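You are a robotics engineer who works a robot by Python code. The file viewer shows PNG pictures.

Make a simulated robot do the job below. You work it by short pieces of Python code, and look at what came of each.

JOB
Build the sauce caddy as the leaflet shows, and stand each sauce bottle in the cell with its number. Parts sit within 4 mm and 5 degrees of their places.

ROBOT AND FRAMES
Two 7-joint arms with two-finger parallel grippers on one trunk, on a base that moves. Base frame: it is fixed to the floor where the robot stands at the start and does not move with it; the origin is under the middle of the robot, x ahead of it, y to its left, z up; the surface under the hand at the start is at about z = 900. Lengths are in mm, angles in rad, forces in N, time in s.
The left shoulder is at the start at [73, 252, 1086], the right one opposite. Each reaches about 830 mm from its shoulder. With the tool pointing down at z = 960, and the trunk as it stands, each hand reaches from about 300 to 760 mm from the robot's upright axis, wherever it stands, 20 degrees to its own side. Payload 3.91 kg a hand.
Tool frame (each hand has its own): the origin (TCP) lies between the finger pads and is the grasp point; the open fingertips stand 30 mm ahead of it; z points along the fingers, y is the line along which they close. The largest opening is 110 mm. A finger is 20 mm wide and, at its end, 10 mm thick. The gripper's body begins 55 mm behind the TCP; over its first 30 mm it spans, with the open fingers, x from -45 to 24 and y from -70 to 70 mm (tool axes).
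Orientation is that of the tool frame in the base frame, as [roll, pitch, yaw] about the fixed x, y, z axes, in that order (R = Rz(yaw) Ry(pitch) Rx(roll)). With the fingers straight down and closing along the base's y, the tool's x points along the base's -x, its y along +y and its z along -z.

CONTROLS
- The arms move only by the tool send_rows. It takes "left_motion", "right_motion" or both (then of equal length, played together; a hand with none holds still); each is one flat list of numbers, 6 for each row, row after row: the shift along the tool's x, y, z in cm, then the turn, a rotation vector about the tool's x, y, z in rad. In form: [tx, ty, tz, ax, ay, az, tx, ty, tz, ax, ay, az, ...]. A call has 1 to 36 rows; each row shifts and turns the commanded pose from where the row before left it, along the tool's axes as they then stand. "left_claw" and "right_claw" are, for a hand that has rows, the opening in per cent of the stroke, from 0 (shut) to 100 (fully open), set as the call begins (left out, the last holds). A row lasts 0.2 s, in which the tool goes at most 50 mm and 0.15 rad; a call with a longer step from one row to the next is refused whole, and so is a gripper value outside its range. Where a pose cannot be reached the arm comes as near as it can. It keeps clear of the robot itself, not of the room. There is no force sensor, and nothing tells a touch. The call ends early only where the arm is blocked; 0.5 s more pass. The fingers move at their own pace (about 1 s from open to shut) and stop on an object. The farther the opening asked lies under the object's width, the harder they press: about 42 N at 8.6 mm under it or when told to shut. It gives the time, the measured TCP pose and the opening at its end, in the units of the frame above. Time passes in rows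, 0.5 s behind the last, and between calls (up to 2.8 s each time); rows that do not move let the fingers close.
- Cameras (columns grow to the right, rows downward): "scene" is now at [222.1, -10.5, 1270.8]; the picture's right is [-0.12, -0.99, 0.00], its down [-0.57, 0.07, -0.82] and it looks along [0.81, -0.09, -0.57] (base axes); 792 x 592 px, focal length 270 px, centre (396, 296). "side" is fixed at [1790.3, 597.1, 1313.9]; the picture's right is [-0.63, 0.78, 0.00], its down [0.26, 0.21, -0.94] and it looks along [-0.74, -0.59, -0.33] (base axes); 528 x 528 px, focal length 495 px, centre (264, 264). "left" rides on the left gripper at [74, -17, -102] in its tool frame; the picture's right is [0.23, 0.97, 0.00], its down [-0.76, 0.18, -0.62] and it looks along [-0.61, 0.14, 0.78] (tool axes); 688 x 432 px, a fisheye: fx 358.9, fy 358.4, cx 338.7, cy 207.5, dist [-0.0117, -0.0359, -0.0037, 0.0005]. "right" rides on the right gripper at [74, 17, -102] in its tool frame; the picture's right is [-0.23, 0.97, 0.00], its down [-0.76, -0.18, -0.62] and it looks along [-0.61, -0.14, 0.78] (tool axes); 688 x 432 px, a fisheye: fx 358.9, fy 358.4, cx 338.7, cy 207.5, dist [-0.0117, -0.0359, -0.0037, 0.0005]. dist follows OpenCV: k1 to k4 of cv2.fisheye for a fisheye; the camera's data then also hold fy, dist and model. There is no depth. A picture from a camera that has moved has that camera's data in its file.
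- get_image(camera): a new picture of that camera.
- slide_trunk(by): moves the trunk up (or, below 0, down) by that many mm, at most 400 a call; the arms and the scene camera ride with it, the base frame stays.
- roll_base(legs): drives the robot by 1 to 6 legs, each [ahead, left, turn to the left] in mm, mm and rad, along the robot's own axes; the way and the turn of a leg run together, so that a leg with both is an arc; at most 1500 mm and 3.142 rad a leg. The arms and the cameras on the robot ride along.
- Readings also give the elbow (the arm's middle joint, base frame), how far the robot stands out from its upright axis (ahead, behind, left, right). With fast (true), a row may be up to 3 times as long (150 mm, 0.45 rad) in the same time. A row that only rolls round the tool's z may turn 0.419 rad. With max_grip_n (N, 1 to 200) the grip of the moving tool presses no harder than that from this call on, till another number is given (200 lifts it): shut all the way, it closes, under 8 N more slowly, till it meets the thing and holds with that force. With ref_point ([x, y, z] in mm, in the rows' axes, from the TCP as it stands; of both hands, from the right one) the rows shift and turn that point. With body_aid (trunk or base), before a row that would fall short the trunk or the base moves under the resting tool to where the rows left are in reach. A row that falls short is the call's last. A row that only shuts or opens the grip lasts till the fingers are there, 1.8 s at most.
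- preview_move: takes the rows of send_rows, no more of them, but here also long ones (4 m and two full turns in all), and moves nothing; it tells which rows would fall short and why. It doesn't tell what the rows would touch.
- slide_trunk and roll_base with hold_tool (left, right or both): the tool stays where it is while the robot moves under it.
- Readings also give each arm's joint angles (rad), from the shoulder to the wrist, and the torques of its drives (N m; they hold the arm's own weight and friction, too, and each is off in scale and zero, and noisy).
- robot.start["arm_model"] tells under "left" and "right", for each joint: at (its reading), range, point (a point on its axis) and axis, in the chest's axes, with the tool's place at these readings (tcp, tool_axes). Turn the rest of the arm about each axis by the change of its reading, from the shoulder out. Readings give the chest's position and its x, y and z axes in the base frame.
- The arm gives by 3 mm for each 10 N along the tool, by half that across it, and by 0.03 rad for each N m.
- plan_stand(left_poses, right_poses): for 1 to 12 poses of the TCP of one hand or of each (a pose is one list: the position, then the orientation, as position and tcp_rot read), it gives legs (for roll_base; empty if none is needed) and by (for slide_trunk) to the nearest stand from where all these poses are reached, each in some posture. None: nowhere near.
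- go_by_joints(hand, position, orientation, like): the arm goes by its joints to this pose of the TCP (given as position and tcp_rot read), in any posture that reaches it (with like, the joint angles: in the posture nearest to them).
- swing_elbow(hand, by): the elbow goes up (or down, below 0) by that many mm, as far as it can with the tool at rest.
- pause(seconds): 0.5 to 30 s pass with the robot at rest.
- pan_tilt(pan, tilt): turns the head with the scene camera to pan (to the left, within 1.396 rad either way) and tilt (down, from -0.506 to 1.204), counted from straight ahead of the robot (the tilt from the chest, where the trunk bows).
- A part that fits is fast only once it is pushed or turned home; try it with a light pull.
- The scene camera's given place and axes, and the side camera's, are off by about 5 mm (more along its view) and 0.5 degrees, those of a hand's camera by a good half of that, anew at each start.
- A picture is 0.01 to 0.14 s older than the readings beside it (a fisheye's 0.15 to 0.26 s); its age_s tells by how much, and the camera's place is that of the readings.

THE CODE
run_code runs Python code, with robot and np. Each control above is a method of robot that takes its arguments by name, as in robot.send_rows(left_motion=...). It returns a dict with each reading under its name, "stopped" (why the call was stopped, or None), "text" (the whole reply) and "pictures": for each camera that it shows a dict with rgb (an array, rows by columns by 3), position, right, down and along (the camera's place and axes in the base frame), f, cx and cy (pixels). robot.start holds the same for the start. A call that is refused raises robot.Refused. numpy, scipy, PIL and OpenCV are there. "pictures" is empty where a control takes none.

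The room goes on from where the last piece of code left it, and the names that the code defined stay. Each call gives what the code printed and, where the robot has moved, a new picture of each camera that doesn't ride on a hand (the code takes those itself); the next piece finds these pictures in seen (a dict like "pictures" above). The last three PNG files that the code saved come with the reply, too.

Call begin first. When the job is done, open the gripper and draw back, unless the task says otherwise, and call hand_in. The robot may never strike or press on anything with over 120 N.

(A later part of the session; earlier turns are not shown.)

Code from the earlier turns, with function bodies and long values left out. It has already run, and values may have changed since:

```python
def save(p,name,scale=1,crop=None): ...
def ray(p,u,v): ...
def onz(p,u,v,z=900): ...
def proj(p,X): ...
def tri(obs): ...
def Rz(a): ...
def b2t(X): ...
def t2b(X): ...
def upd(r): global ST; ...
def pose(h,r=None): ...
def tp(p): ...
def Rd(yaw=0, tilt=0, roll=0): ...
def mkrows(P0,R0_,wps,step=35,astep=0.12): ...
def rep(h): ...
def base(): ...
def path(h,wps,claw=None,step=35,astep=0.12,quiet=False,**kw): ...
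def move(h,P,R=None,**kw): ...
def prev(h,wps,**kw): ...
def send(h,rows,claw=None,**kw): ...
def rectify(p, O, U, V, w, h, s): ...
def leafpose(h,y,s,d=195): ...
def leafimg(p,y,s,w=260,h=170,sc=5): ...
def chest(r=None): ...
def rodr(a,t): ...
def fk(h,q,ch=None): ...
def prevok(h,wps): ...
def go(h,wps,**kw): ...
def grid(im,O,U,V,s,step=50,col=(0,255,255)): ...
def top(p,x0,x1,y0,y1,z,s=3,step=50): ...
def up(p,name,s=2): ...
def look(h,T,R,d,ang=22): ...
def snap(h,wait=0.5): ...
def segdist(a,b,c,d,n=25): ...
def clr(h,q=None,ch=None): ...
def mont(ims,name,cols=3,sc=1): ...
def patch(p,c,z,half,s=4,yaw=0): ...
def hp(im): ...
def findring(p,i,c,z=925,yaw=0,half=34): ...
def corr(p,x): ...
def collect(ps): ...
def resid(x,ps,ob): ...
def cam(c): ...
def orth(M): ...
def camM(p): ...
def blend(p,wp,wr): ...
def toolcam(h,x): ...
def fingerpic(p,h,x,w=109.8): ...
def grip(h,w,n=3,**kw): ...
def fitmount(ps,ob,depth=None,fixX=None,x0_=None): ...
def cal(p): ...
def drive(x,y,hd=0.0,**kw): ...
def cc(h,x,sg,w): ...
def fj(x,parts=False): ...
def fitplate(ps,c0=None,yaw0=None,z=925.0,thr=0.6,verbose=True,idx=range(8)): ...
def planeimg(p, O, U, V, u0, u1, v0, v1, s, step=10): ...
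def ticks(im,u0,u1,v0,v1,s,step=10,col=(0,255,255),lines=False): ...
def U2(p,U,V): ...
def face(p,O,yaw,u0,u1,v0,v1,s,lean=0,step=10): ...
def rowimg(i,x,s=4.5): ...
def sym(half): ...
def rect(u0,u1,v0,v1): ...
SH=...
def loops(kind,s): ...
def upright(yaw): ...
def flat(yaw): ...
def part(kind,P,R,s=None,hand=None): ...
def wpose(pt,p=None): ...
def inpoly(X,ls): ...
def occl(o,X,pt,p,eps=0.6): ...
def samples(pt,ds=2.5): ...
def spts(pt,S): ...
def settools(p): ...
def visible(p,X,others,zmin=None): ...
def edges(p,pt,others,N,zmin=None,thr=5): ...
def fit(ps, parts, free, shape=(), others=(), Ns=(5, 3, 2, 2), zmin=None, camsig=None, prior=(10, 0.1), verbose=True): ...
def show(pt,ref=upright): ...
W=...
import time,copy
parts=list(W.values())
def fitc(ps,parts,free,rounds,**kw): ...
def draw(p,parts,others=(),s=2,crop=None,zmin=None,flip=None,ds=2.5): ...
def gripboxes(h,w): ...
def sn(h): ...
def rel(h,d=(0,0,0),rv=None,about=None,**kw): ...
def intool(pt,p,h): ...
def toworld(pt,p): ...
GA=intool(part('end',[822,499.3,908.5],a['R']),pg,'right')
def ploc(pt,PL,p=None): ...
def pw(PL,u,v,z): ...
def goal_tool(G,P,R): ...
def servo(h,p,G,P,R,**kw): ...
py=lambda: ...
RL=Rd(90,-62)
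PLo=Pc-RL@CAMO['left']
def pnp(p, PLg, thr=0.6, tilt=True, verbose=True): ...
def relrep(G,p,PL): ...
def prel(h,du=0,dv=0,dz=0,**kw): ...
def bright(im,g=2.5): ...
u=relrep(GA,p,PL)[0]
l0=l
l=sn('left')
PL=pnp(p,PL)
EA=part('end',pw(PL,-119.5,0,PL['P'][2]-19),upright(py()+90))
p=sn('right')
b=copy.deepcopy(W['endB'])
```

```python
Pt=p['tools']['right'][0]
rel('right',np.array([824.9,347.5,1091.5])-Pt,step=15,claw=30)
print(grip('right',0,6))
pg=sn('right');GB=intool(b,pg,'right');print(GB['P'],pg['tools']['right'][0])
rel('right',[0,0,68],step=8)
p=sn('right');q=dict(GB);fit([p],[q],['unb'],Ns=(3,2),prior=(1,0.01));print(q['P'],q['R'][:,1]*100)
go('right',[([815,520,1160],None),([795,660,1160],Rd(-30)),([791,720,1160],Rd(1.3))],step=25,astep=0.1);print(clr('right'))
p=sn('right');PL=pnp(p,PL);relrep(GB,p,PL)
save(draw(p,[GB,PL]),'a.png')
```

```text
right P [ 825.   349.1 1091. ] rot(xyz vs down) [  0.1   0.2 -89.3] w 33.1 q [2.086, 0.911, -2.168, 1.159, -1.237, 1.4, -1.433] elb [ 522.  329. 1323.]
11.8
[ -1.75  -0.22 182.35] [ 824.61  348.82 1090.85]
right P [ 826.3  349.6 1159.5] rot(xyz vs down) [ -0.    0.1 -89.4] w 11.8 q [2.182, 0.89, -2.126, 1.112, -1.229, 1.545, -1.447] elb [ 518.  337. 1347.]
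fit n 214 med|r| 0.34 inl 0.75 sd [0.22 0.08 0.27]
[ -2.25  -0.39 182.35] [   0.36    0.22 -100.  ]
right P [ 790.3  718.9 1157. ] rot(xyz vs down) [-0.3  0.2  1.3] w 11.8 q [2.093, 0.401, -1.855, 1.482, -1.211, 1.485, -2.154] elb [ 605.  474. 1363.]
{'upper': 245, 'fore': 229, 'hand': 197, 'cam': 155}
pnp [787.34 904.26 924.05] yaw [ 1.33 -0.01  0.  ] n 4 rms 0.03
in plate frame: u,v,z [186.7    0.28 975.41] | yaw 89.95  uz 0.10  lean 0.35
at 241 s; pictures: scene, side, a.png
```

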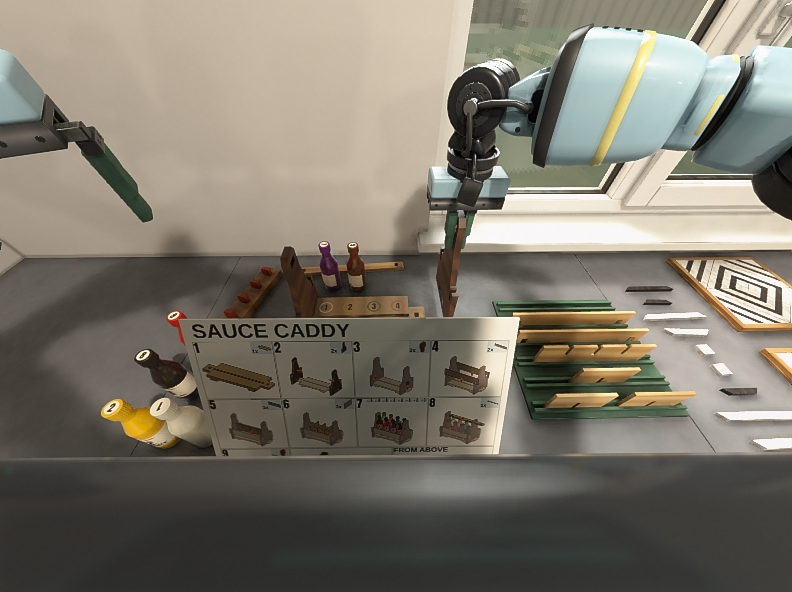

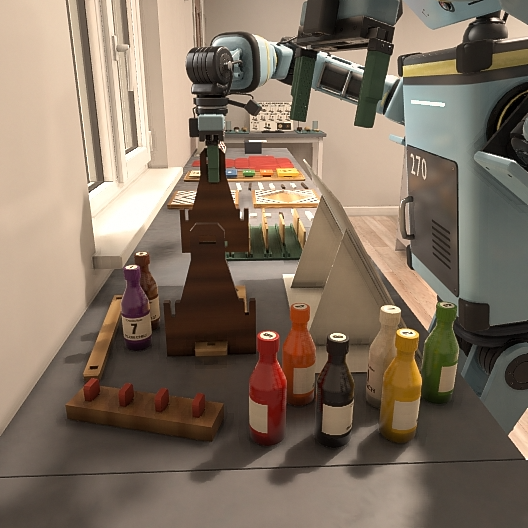

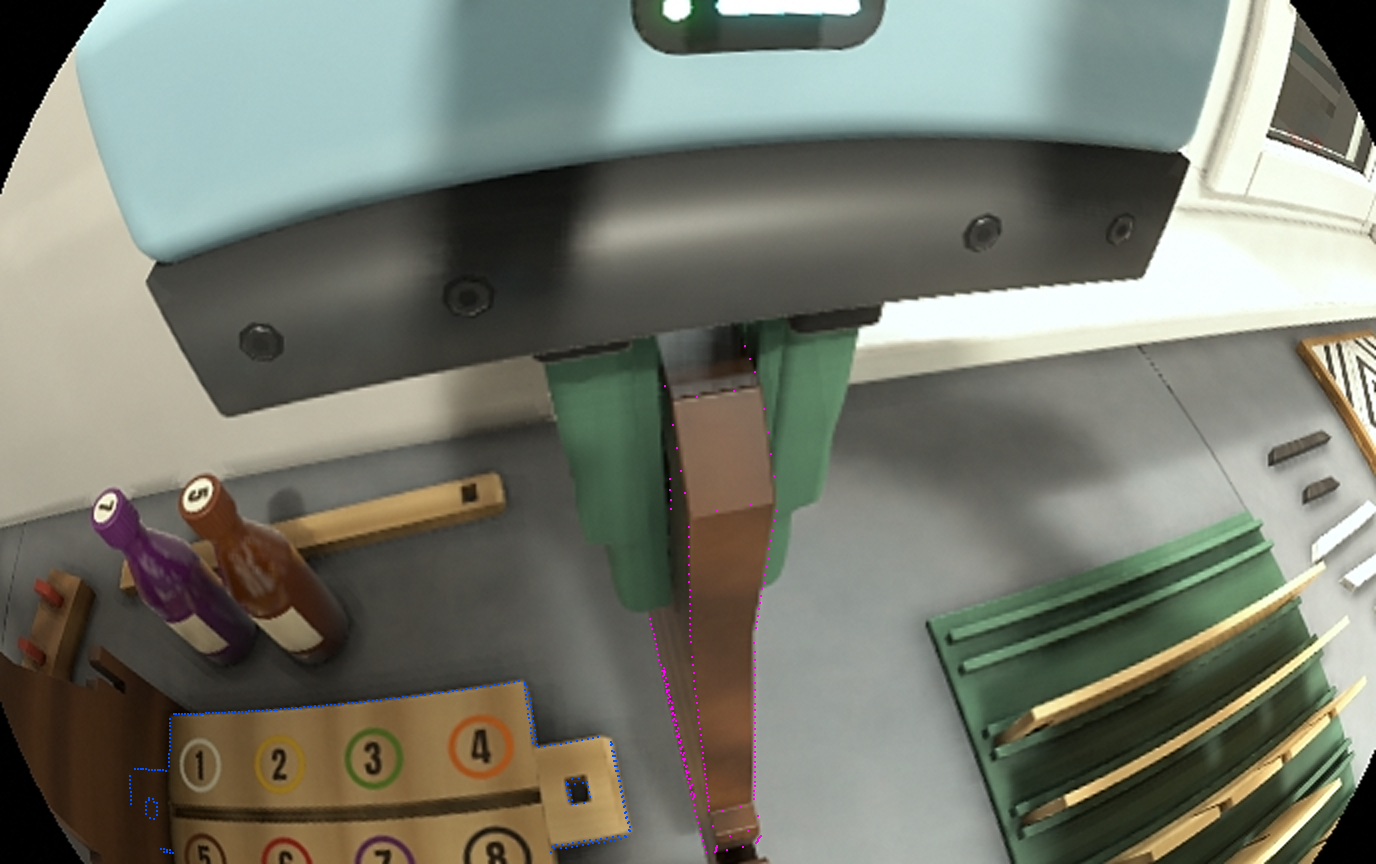

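```python
GB['P'][0]=-2.0
servo('right',p,GB,pw(PL,165,0,PL['P'][2]-19+7),upright(py()+90),step=12);print(clr('right'))
p=sn('right');PL=pnp(p,PL);u=relrep(GB,p,PL)
prel('right',162-u[0],-u[1],901.6-u[2],step=2,quiet=True)
p1=sn('right');PL=pnp(p1,PL);relrep(GB,p1,PL)
grip('right',17,4);p2=sn('right')
print(grip('right',0,5));p3=sn('right');PL=pnp(p3,PL);relrep(GB,p3,PL)
for pp in(p1,p2,p3):
    q=dict(GB);fit([pp],[q],['uvnbc'],Ns=(3,2),verbose=False,prior=(1,0.01));print(q['P'],q['R'][:,1]*100)
mont([draw(pp,[GB,PL],s=3,crop=(230,0,640,160)) for pp in(p1,p3)],'a.png',1)
```

```text
servo d [ -0.69  20.57 -68.41] rv [0.35 0.11 0.05]
right P [ 789.9  740.6 1090.5] rot(xyz vs down) [0.3 0.1 1.3] w 11.8 q [1.993, 0.356, -1.902, 1.496, -1.285, 1.363, -2.098] elb [ 618.  487. 1336.]
{'upper': 223, 'fore': 188, 'hand': 198, 'cam': 126}
pnp [787.34 904.93 926.22] yaw [ 1.31  0.04 -0.  ] n 4 rms 0.04
in plate frame: u,v,z [163.83   1.04 907.36] | yaw 89.98  uz 0.13  lean -0.24
pnp [786.56 904.97 925.7 ] yaw [ 1.37  0.03 -0.  ] n 4 rms 0.03
in plate frame: u,v,z [162.8    0.22 901.65] | yaw 89.97  uz 0.09  lean -0.21
11.8
pnp [786.58 905.05 925.7 ] yaw [ 1.37  0.02 -0.  ] n 4 rms 0.03
in plate frame: u,v,z [162.72   0.2  901.59] | yaw 89.98  uz 0.09  lean -0.22
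[ -2.75   0.   181.95] [  1.04   0.22 -99.99]
[ -3.16  -0.21 182.03] [   0.9     0.22 -100.  ]
[ -2.9   -0.02 182.58] [   0.66    0.22 -100.  ]
at 249 s; pictures: scene, side, a.png
```

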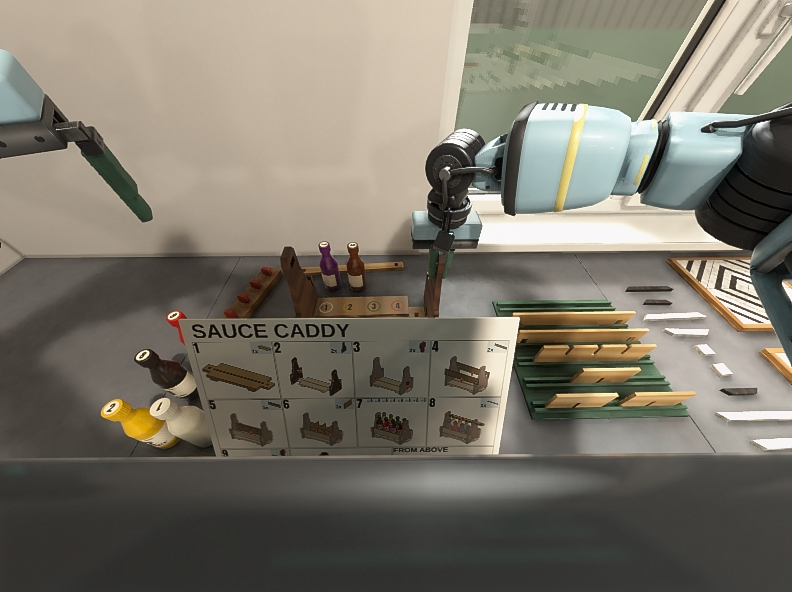

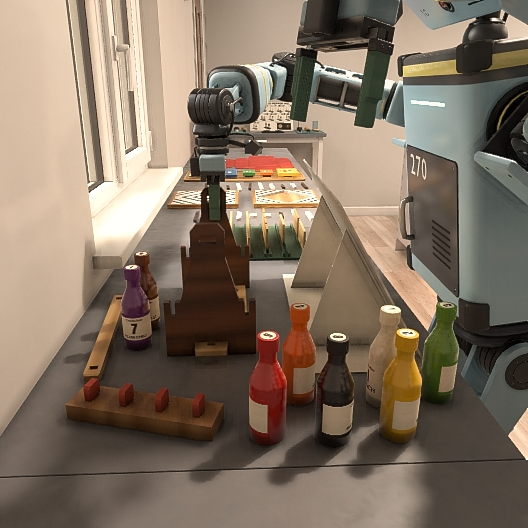

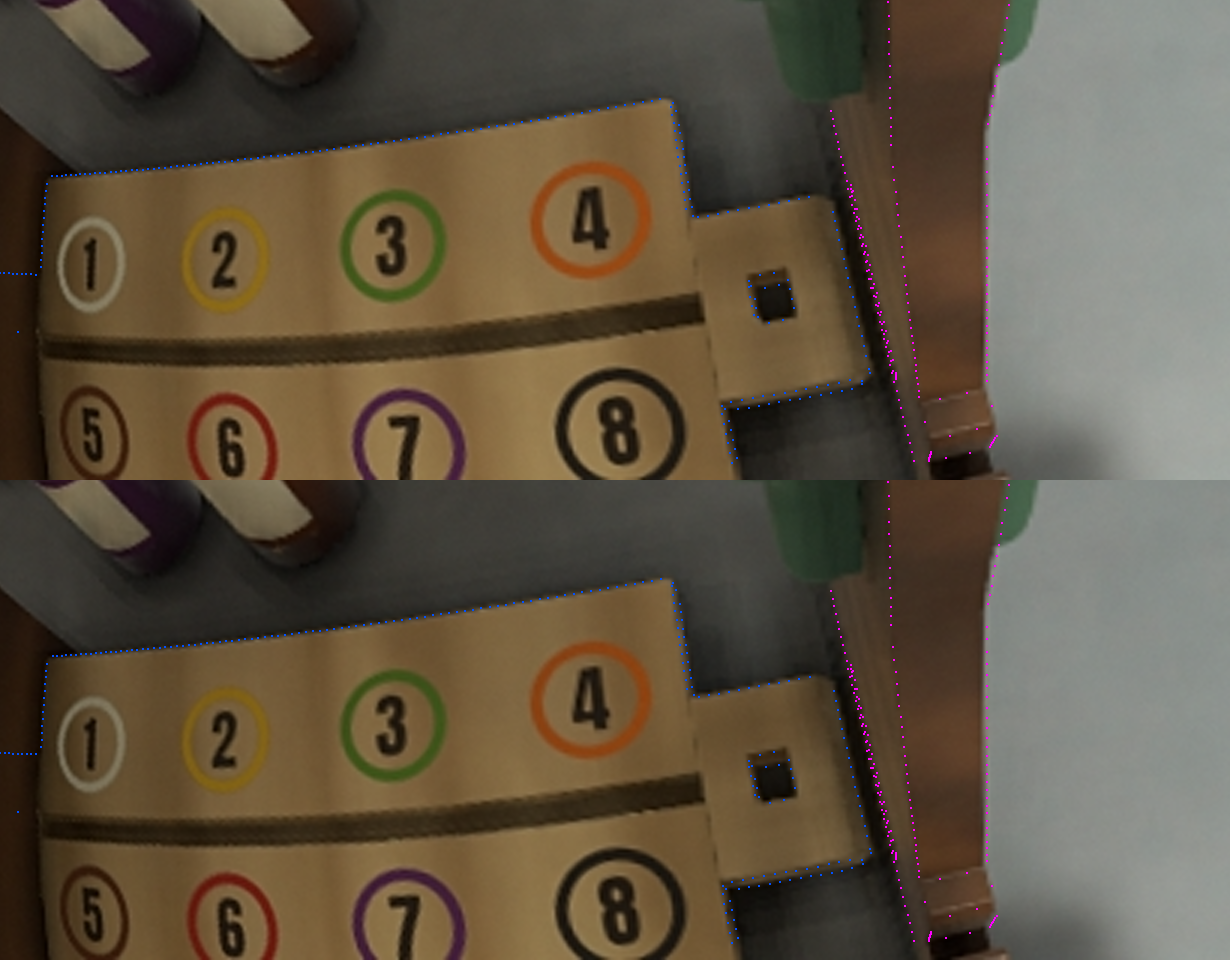

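```python
prel('right',-2,-0.5,0.1,step=1,quiet=True)
prel('right',-12,0,0,step=1.5,quiet=True)
p=sn('right');PL=pnp(p,PL);u=relrep(GB,p,PL)
if abs(u[0]-148.7)<2.0:
    prel('right',-25,0,0,step=2.5,quiet=True)
    p=sn('right');PL=pnp(p,PL);u=relrep(GB,p,PL)
save(draw(p,[GB,PL],s=3,crop=(230,0,640,160)),'a.png')
```

```text
pnp [787.29 905.1  925.53] yaw [ 1.14  0.02 -0.  ] n 4 rms 0.03
in plate frame: u,v,z [149.64  -0.49 901.75] | yaw 90.07  uz 0.08  lean -0.03
pnp [786.72 904.99 925.26] yaw [ 1.04  0.01 -0.  ] n 4 rms 0.03
in plate frame: u,v,z [123.43  -0.24 901.77] | yaw 90.22  uz 0.07  lean -0.04
at 255 s; pictures: scene, side, a.png
```

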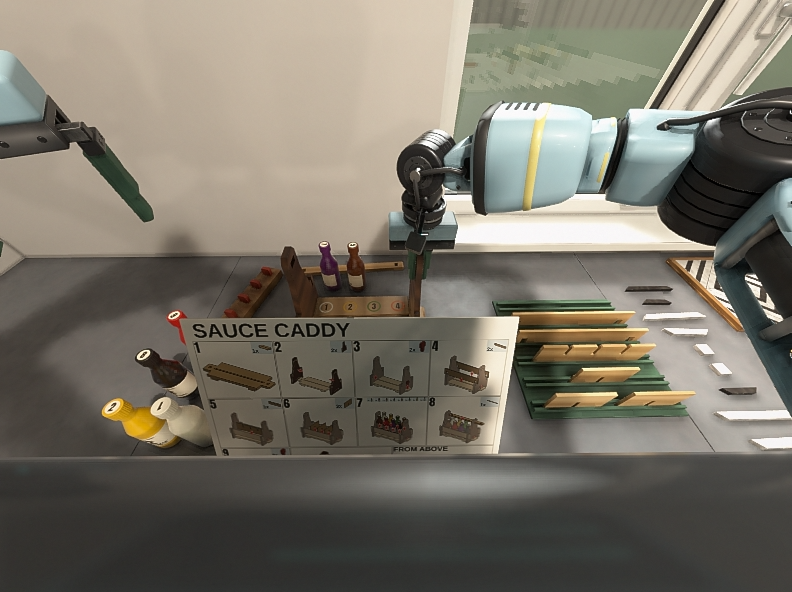

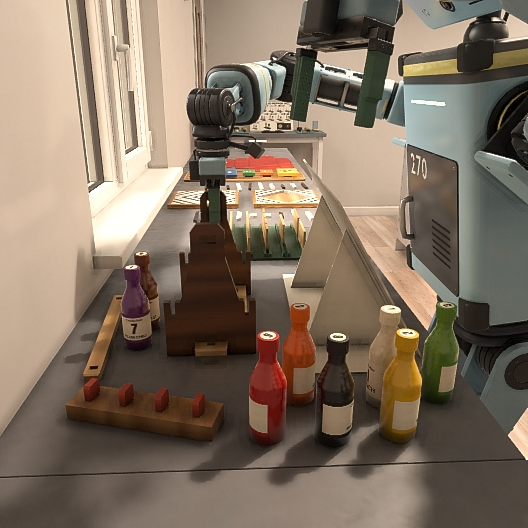

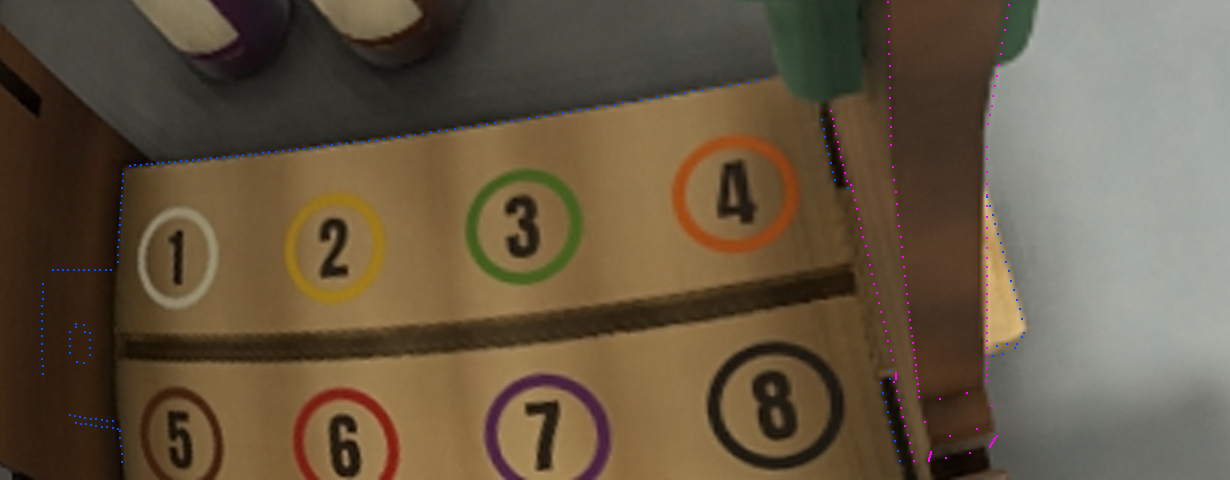

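```python
prel('right',-5.2,0,0,step=1,quiet=True)
p=sn('right');PL=pnp(p,PL);u=relrep(GB,p,PL);im1=draw(p,[GB,PL],s=3,crop=(230,0,640,160))
if u[0]>119.9:
    prel('right',-1.2,0,0,step=0.6,quiet=True);p=sn('right');PL=pnp(p,PL);u=relrep(GB,p,PL)
grip('right',24,4)
rel('right',[0,0,85],step=12,claw=30)
go('right',[([760,900,1200],Rd(1,0))],claw=100)
p=sn('right');PL=pnp(p,PL)
def mkend(PL,sg): return part('end',pw(PL,119.5*sg,0,PL['P'][2]-19),upright(py()+90))
EA=mkend(PL,-1);EB=mkend(PL,1)
fit([p],[EA,EB],['unab']*2,others=[PL],Ns=(4,3,2),prior=(2,0.02));relrep(EA,p,PL);relrep(EB,p,PL)
save(im1,'a.png');save(draw(p,[EA,EB,PL]),'b.png')
```

```text
pnp [787.36 904.68 925.48] yaw [ 1.02  0.02 -0.  ] n 4 rms 0.03
in plate frame: u,v,z [119.62  -0.26 901.91] | yaw 90.24  uz 0.14  lean 0.25
right P [ 788.1  786.9 1168.2] rot(xyz vs down) [0.4 0.2 1.3] w 33.0 q [2.077, 0.234, -1.81, 1.361, -1.187, 1.499, -2.094] elb [ 615.  528. 1366.]
right P [ 761.8  898.9 1200. ] rot(xyz vs down) [-0.   0.2  0.8] w 109.9 q [2.108, -0.072, -1.754, 1.121, -1.119, 1.566, -2.005] elb [ 614.  633. 1380.]
pnp [786.57 902.96 923.45] yaw [1.01 0.01 0.  ] n 8 rms 0.04
fit n 514 med|r| 0.2 inl 0.89 sd [0.21 0.33 0.18 0.47 0.13 0.31 0.19 0.27]
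in plate frame: u,v,z [-119.62   -0.02  900.  ] | yaw 90.58  uz -0.00  lean 0.25
in plate frame: u,v,z [119.76   0.34 900.  ] | yaw 89.95  uz -0.00  lean -0.05
at 262 s; pictures: scene, side, a.png, b.png
```

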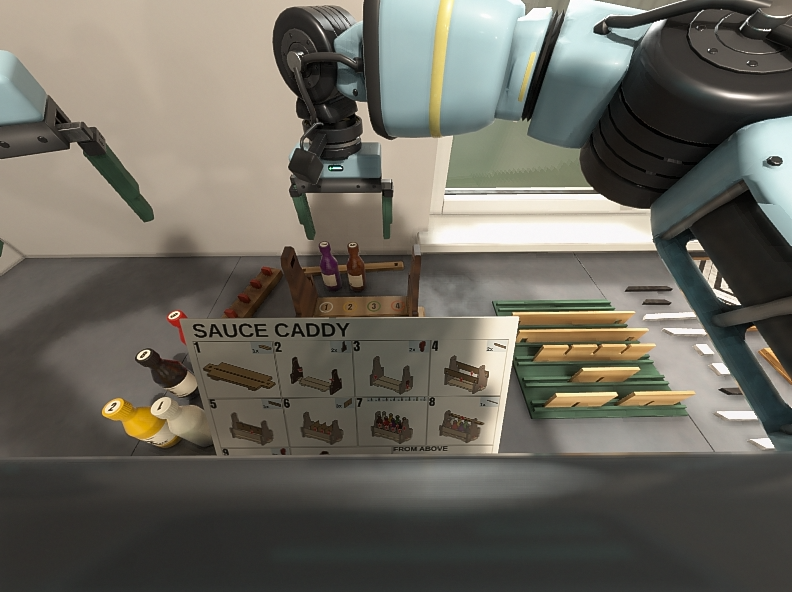

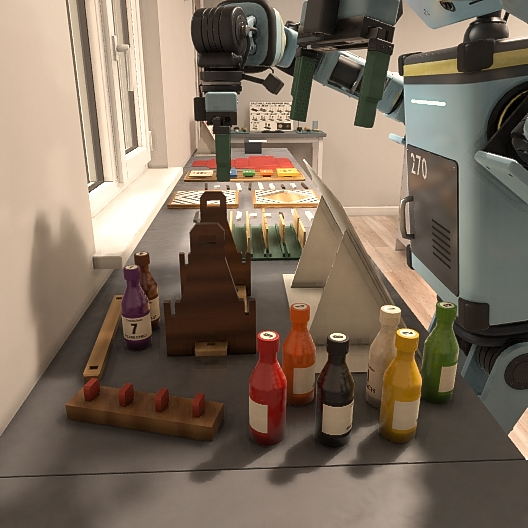

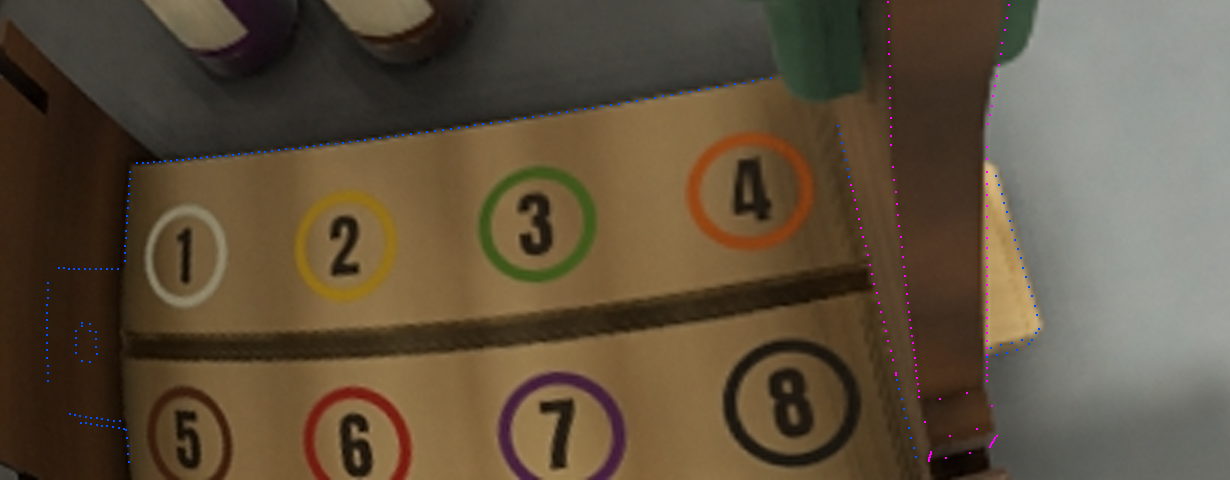

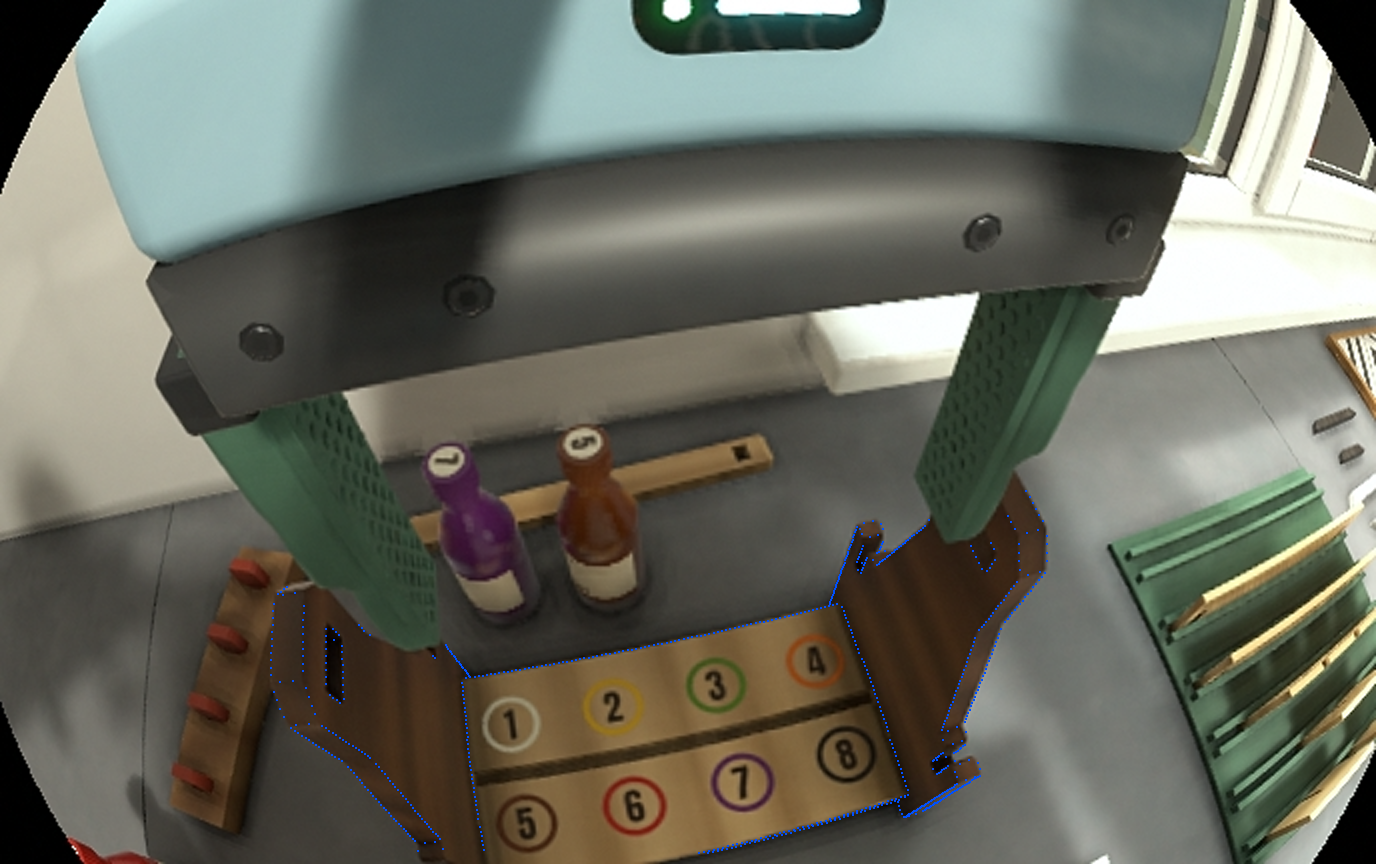

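```python
go('right',[([740,760,1250],None),([640,520,1260],Rd(-20,10))])
drive(298,940)
WV=[]
for P,R in[([740,1200,1200],Rd(0,0)),([800,1190,1100],Rd(-17,10)),([850,1185,1040],Rd(-17,10)),([870,1190,1080],Rd(73,-20))]:
    if prevok('left',[(P,R)]):
        path('left',[(P,R)]); WV.append(sn('left'));print(clr('left'))
mont([bright(p['rgb'][:290][::-1,::-1],1.6) for p in WV[:2]],'a.png',1,2);mont([bright(p['rgb'][:290][::-1,::-1],1.6) for p in WV[2:]],'b.png',1,2)
```

```text
right P [ 641.6  518.3 1262.3] rot(xyz vs down) [ -0.3 -10.  -19.7] w 109.9 q [2.496, 1.121, -1.831, 2.128, -1.223, 1.742, -1.815] elb [ 431.  291. 1371.]
base [299.9 946.5] hd -0.001 trunk [-510.0, 5.0] chest [ 283.  944. 1259.] head [0.0, 0.848] t 266.9
left P [ 738.5 1201.7 1201.7] rot(xyz vs down) [-0.3 -0.1 -0. ] w 109.9 q [2.037, 0.846, -1.604, 1.751, -1.318, 1.735, -2.215] elb [ 535. 1425. 1334.]
{'upper': 295, 'fore': 285, 'hand': 190, 'cam': 182}
left P [ 801.6 1189.9 1098.9] rot(xyz vs down) [ -0.   -9.6 -16.9] w 109.9 q [1.847, 0.815, -1.667, 1.698, -1.574, 1.421, -2.546] elb [ 554. 1418. 1288.]
{'upper': 282, 'fore': 237, 'hand': 225, 'cam': 164}
left P [ 852.  1184.2 1039.5] rot(xyz vs down) [ -0.3 -10.  -16.9] w 109.9 q [1.731, 0.696, -1.684, 1.459, -1.621, 1.314, -2.658] elb [ 578. 1386. 1256.]
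{'upper': 260, 'fore': 236, 'hand': 261, 'cam': 206}
left P [ 869.2 1189.8 1080.6] rot(xyz vs down) [ 0.1 20.2 73. ] w 109.9 q [1.726, 0.592, -1.59, 1.028, -1.206, 1.518, -1.436] elb [ 597. 1358. 1258.]
{'upper': 242, 'fore': 267, 'hand': 310, 'cam': 297}
at 276 s; pictures: scene, side, a.png, b.png
```

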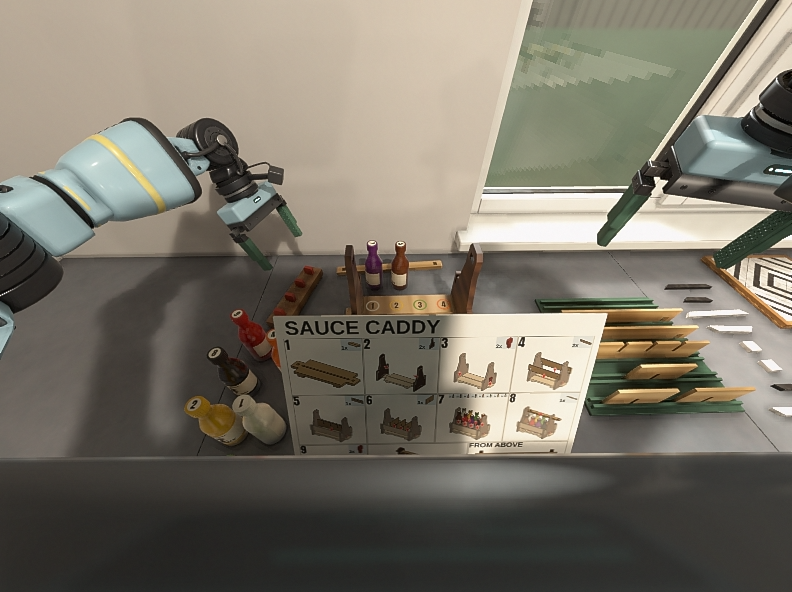

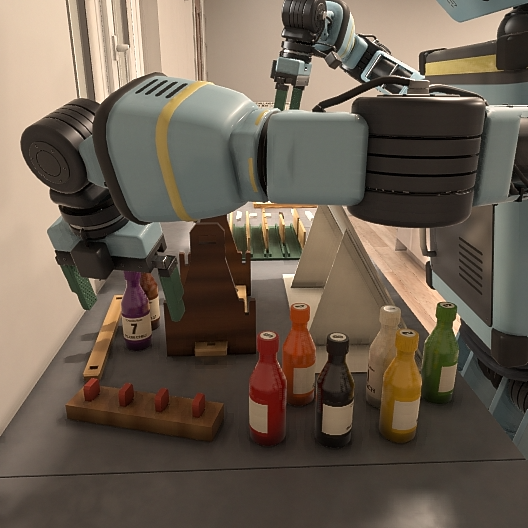

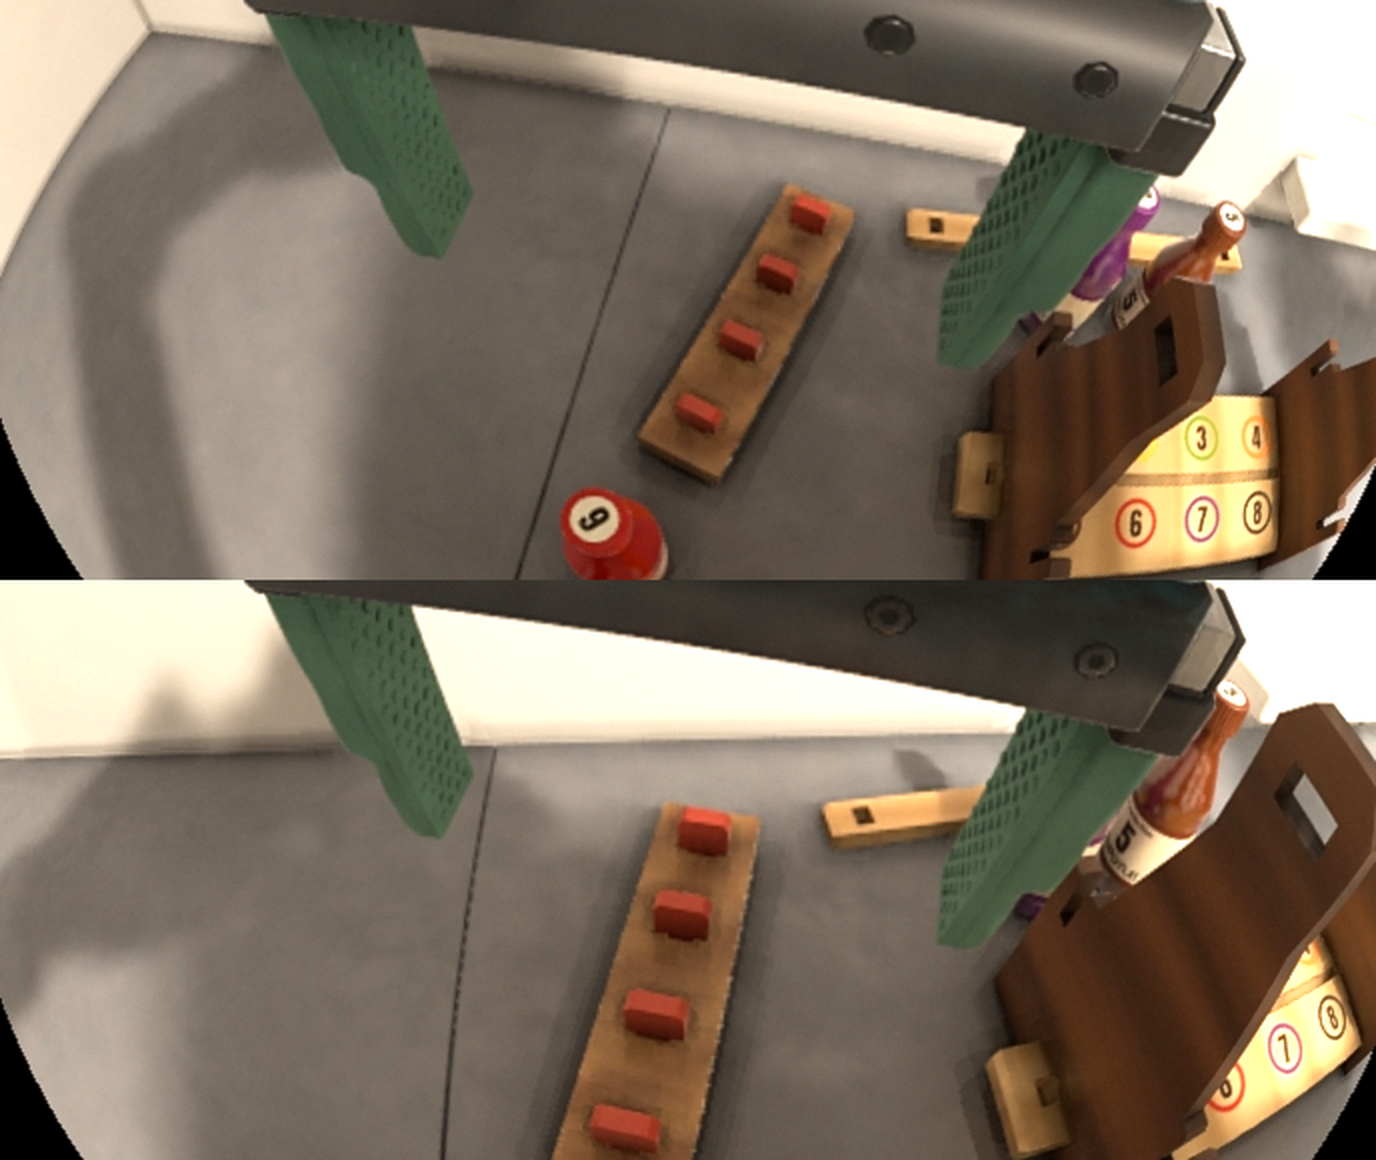

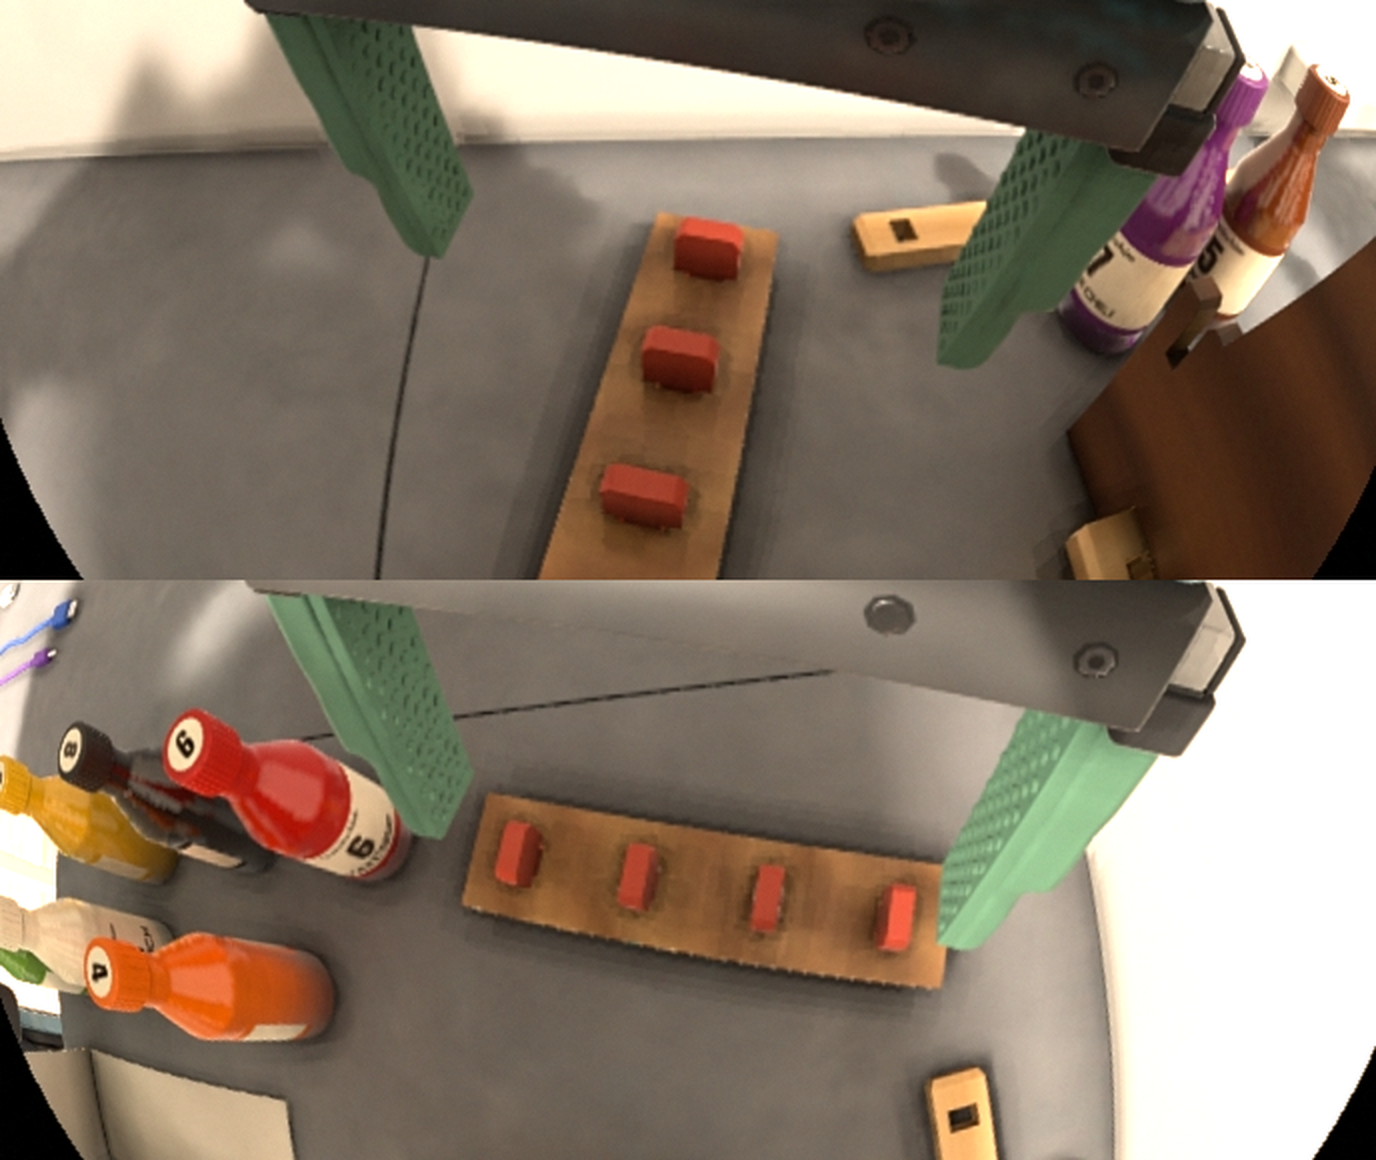

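```python
def U3(p,U,V): return U2(p,U,V+284)
WT=[]
for o in[[(0,699,406),(1,625,536),(3,511,272)],[(0,742,334),(1,657,420),(2,644,479),(3,636,294)],[(0,779,267),(1,683,319),(2,681,339),(3,769,318)],[(0,811,207),(1,705,236),(2,709,229),(3,902,336)]]:
    X,e=tri([U3(WV[i],u,v) for i,u,v in o]);print(X,e);WT.append(X)
print('holder',tri([U3(WV[0],640,435),U3(WV[3],487,216)]),tri([U3(WV[0],856,210),U3(WV[1],760,238),U3(WV[2],778,232),U3(WV[3],939,407)]))
print('red',tri([U3(WV[0],594,519),U3(WV[3],186,164)]))
print('orange',onz(*U3(WV[3],99,392),1043),'black',onz(*U3(WV[3],71,170),1043))
d=WT[3]-WT[0];print(np.degrees(np.arctan2(d[1],d[0])),np.linalg.norm(d)/3)
```

```text
[ 788.72 1207.96  945.31] [0.3, 0.3, 0.0]
[ 837.14 1194.88  943.95] [0.8, 0.1, 0.7, 0.9]
[ 885.59 1181.8   943.29] [0.9, 0.4, 0.8, 0.4]
[ 934.3  1168.92  942.04] [0.9, 0.1, 0.8, 0.5]
holder (array([ 770.9 , 1237.37,  924.39]), [0.4, 0.4]) (array([ 950.57, 1138.55,  922.62]), [1.1, 0.8, 0.9, 1.0])
red (array([ 701.32, 1228.83, 1041.39]), [0.7, 0.7])
orange [ 656.96 1150.38 1043.  ] black [ 622.65 1235.19 1043.  ]
-15.011823410248482 50.25275187355166
at 276 s; pictures: none, as the robot has not moved
```

```python
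_loops=loops
def loops(kind,s):
    if kind=='wedge':
        g=type('o',(),s)  # origin at the head's underside
        return [sym([(g.w0,-g.ls),(g.w1,-g.ls+g.tp),(g.w1,0),(g.W,0),(g.W,g.H-g.c),(g.W-g.c,g.H)])]
    if kind=='head':
        g=type('o',(),s); return [sym([(g.W,0),(g.W,g.H-g.c),(g.W-g.c,g.H)])]
    return _loops(kind,s)
SH['head']=dict(W=12,H=20,c=3,t=9)
WD=[part('head',[X[0],X[1],923.5],upright(-15)) for X in WT]
WVc,tot=fitc(WV,WD,['unb']*4,(5,3),camsig=(1,0.001),prior=(3,0.03))
fit(WVc,WD,['unbv']*4,shape=[('head',k) for k in SH['head']],Ns=(3,2,2),prior=(1,0.02));print(SH['head'])
for w in WD: show(w)
mont([bright(draw(WVc[2],WD,s=6,crop=(310,30,420,200),ds=1.5),1.5),bright(draw(WVc[1],WD,s=6,crop=(310,10,420,180),ds=1.5),1.5)],'a.png',2)
```

```text
fit n 572 med|r| 0.3 inl 0.74 sd [0.53 0.52 1.95 0.52 0.52 1.7  0.52 0.55 1.7  0.52 0.6  1.92]
fit n 560 med|r| 0.24 inl 0.81 sd [0.53 0.53 2.   0.52 0.52 1.71 0.52 0.56 1.86 0.53 0.6  1.98]
fit n 650 med|r| 0.19 inl 0.87 sd [0.18 0.16 1.61 0.52 0.13 0.18 1.42 0.51 0.15 0.3  1.52 0.55 0.15 0.28 1.58 0.47 0.08 0.34 0.31 0.16]
{'W': 11.82, 'H': 21.52, 'c': 2.78, 't': 9.02}
head P [ 788.18 1208.23  922.43] yaw -14.70 u_z(deg) 0.00 lean 0.00
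head P [ 836.8  1195.23  922.19] yaw -14.82 u_z(deg) 0.00 lean 0.00
head P [ 885.16 1182.13  922.67] yaw -14.38 u_z(deg) 0.00 lean 0.00
head P [ 933.63 1169.12  922.14] yaw -15.11 u_z(deg) 0.00 lean 0.00
at 276 s; pictures: a.png
```

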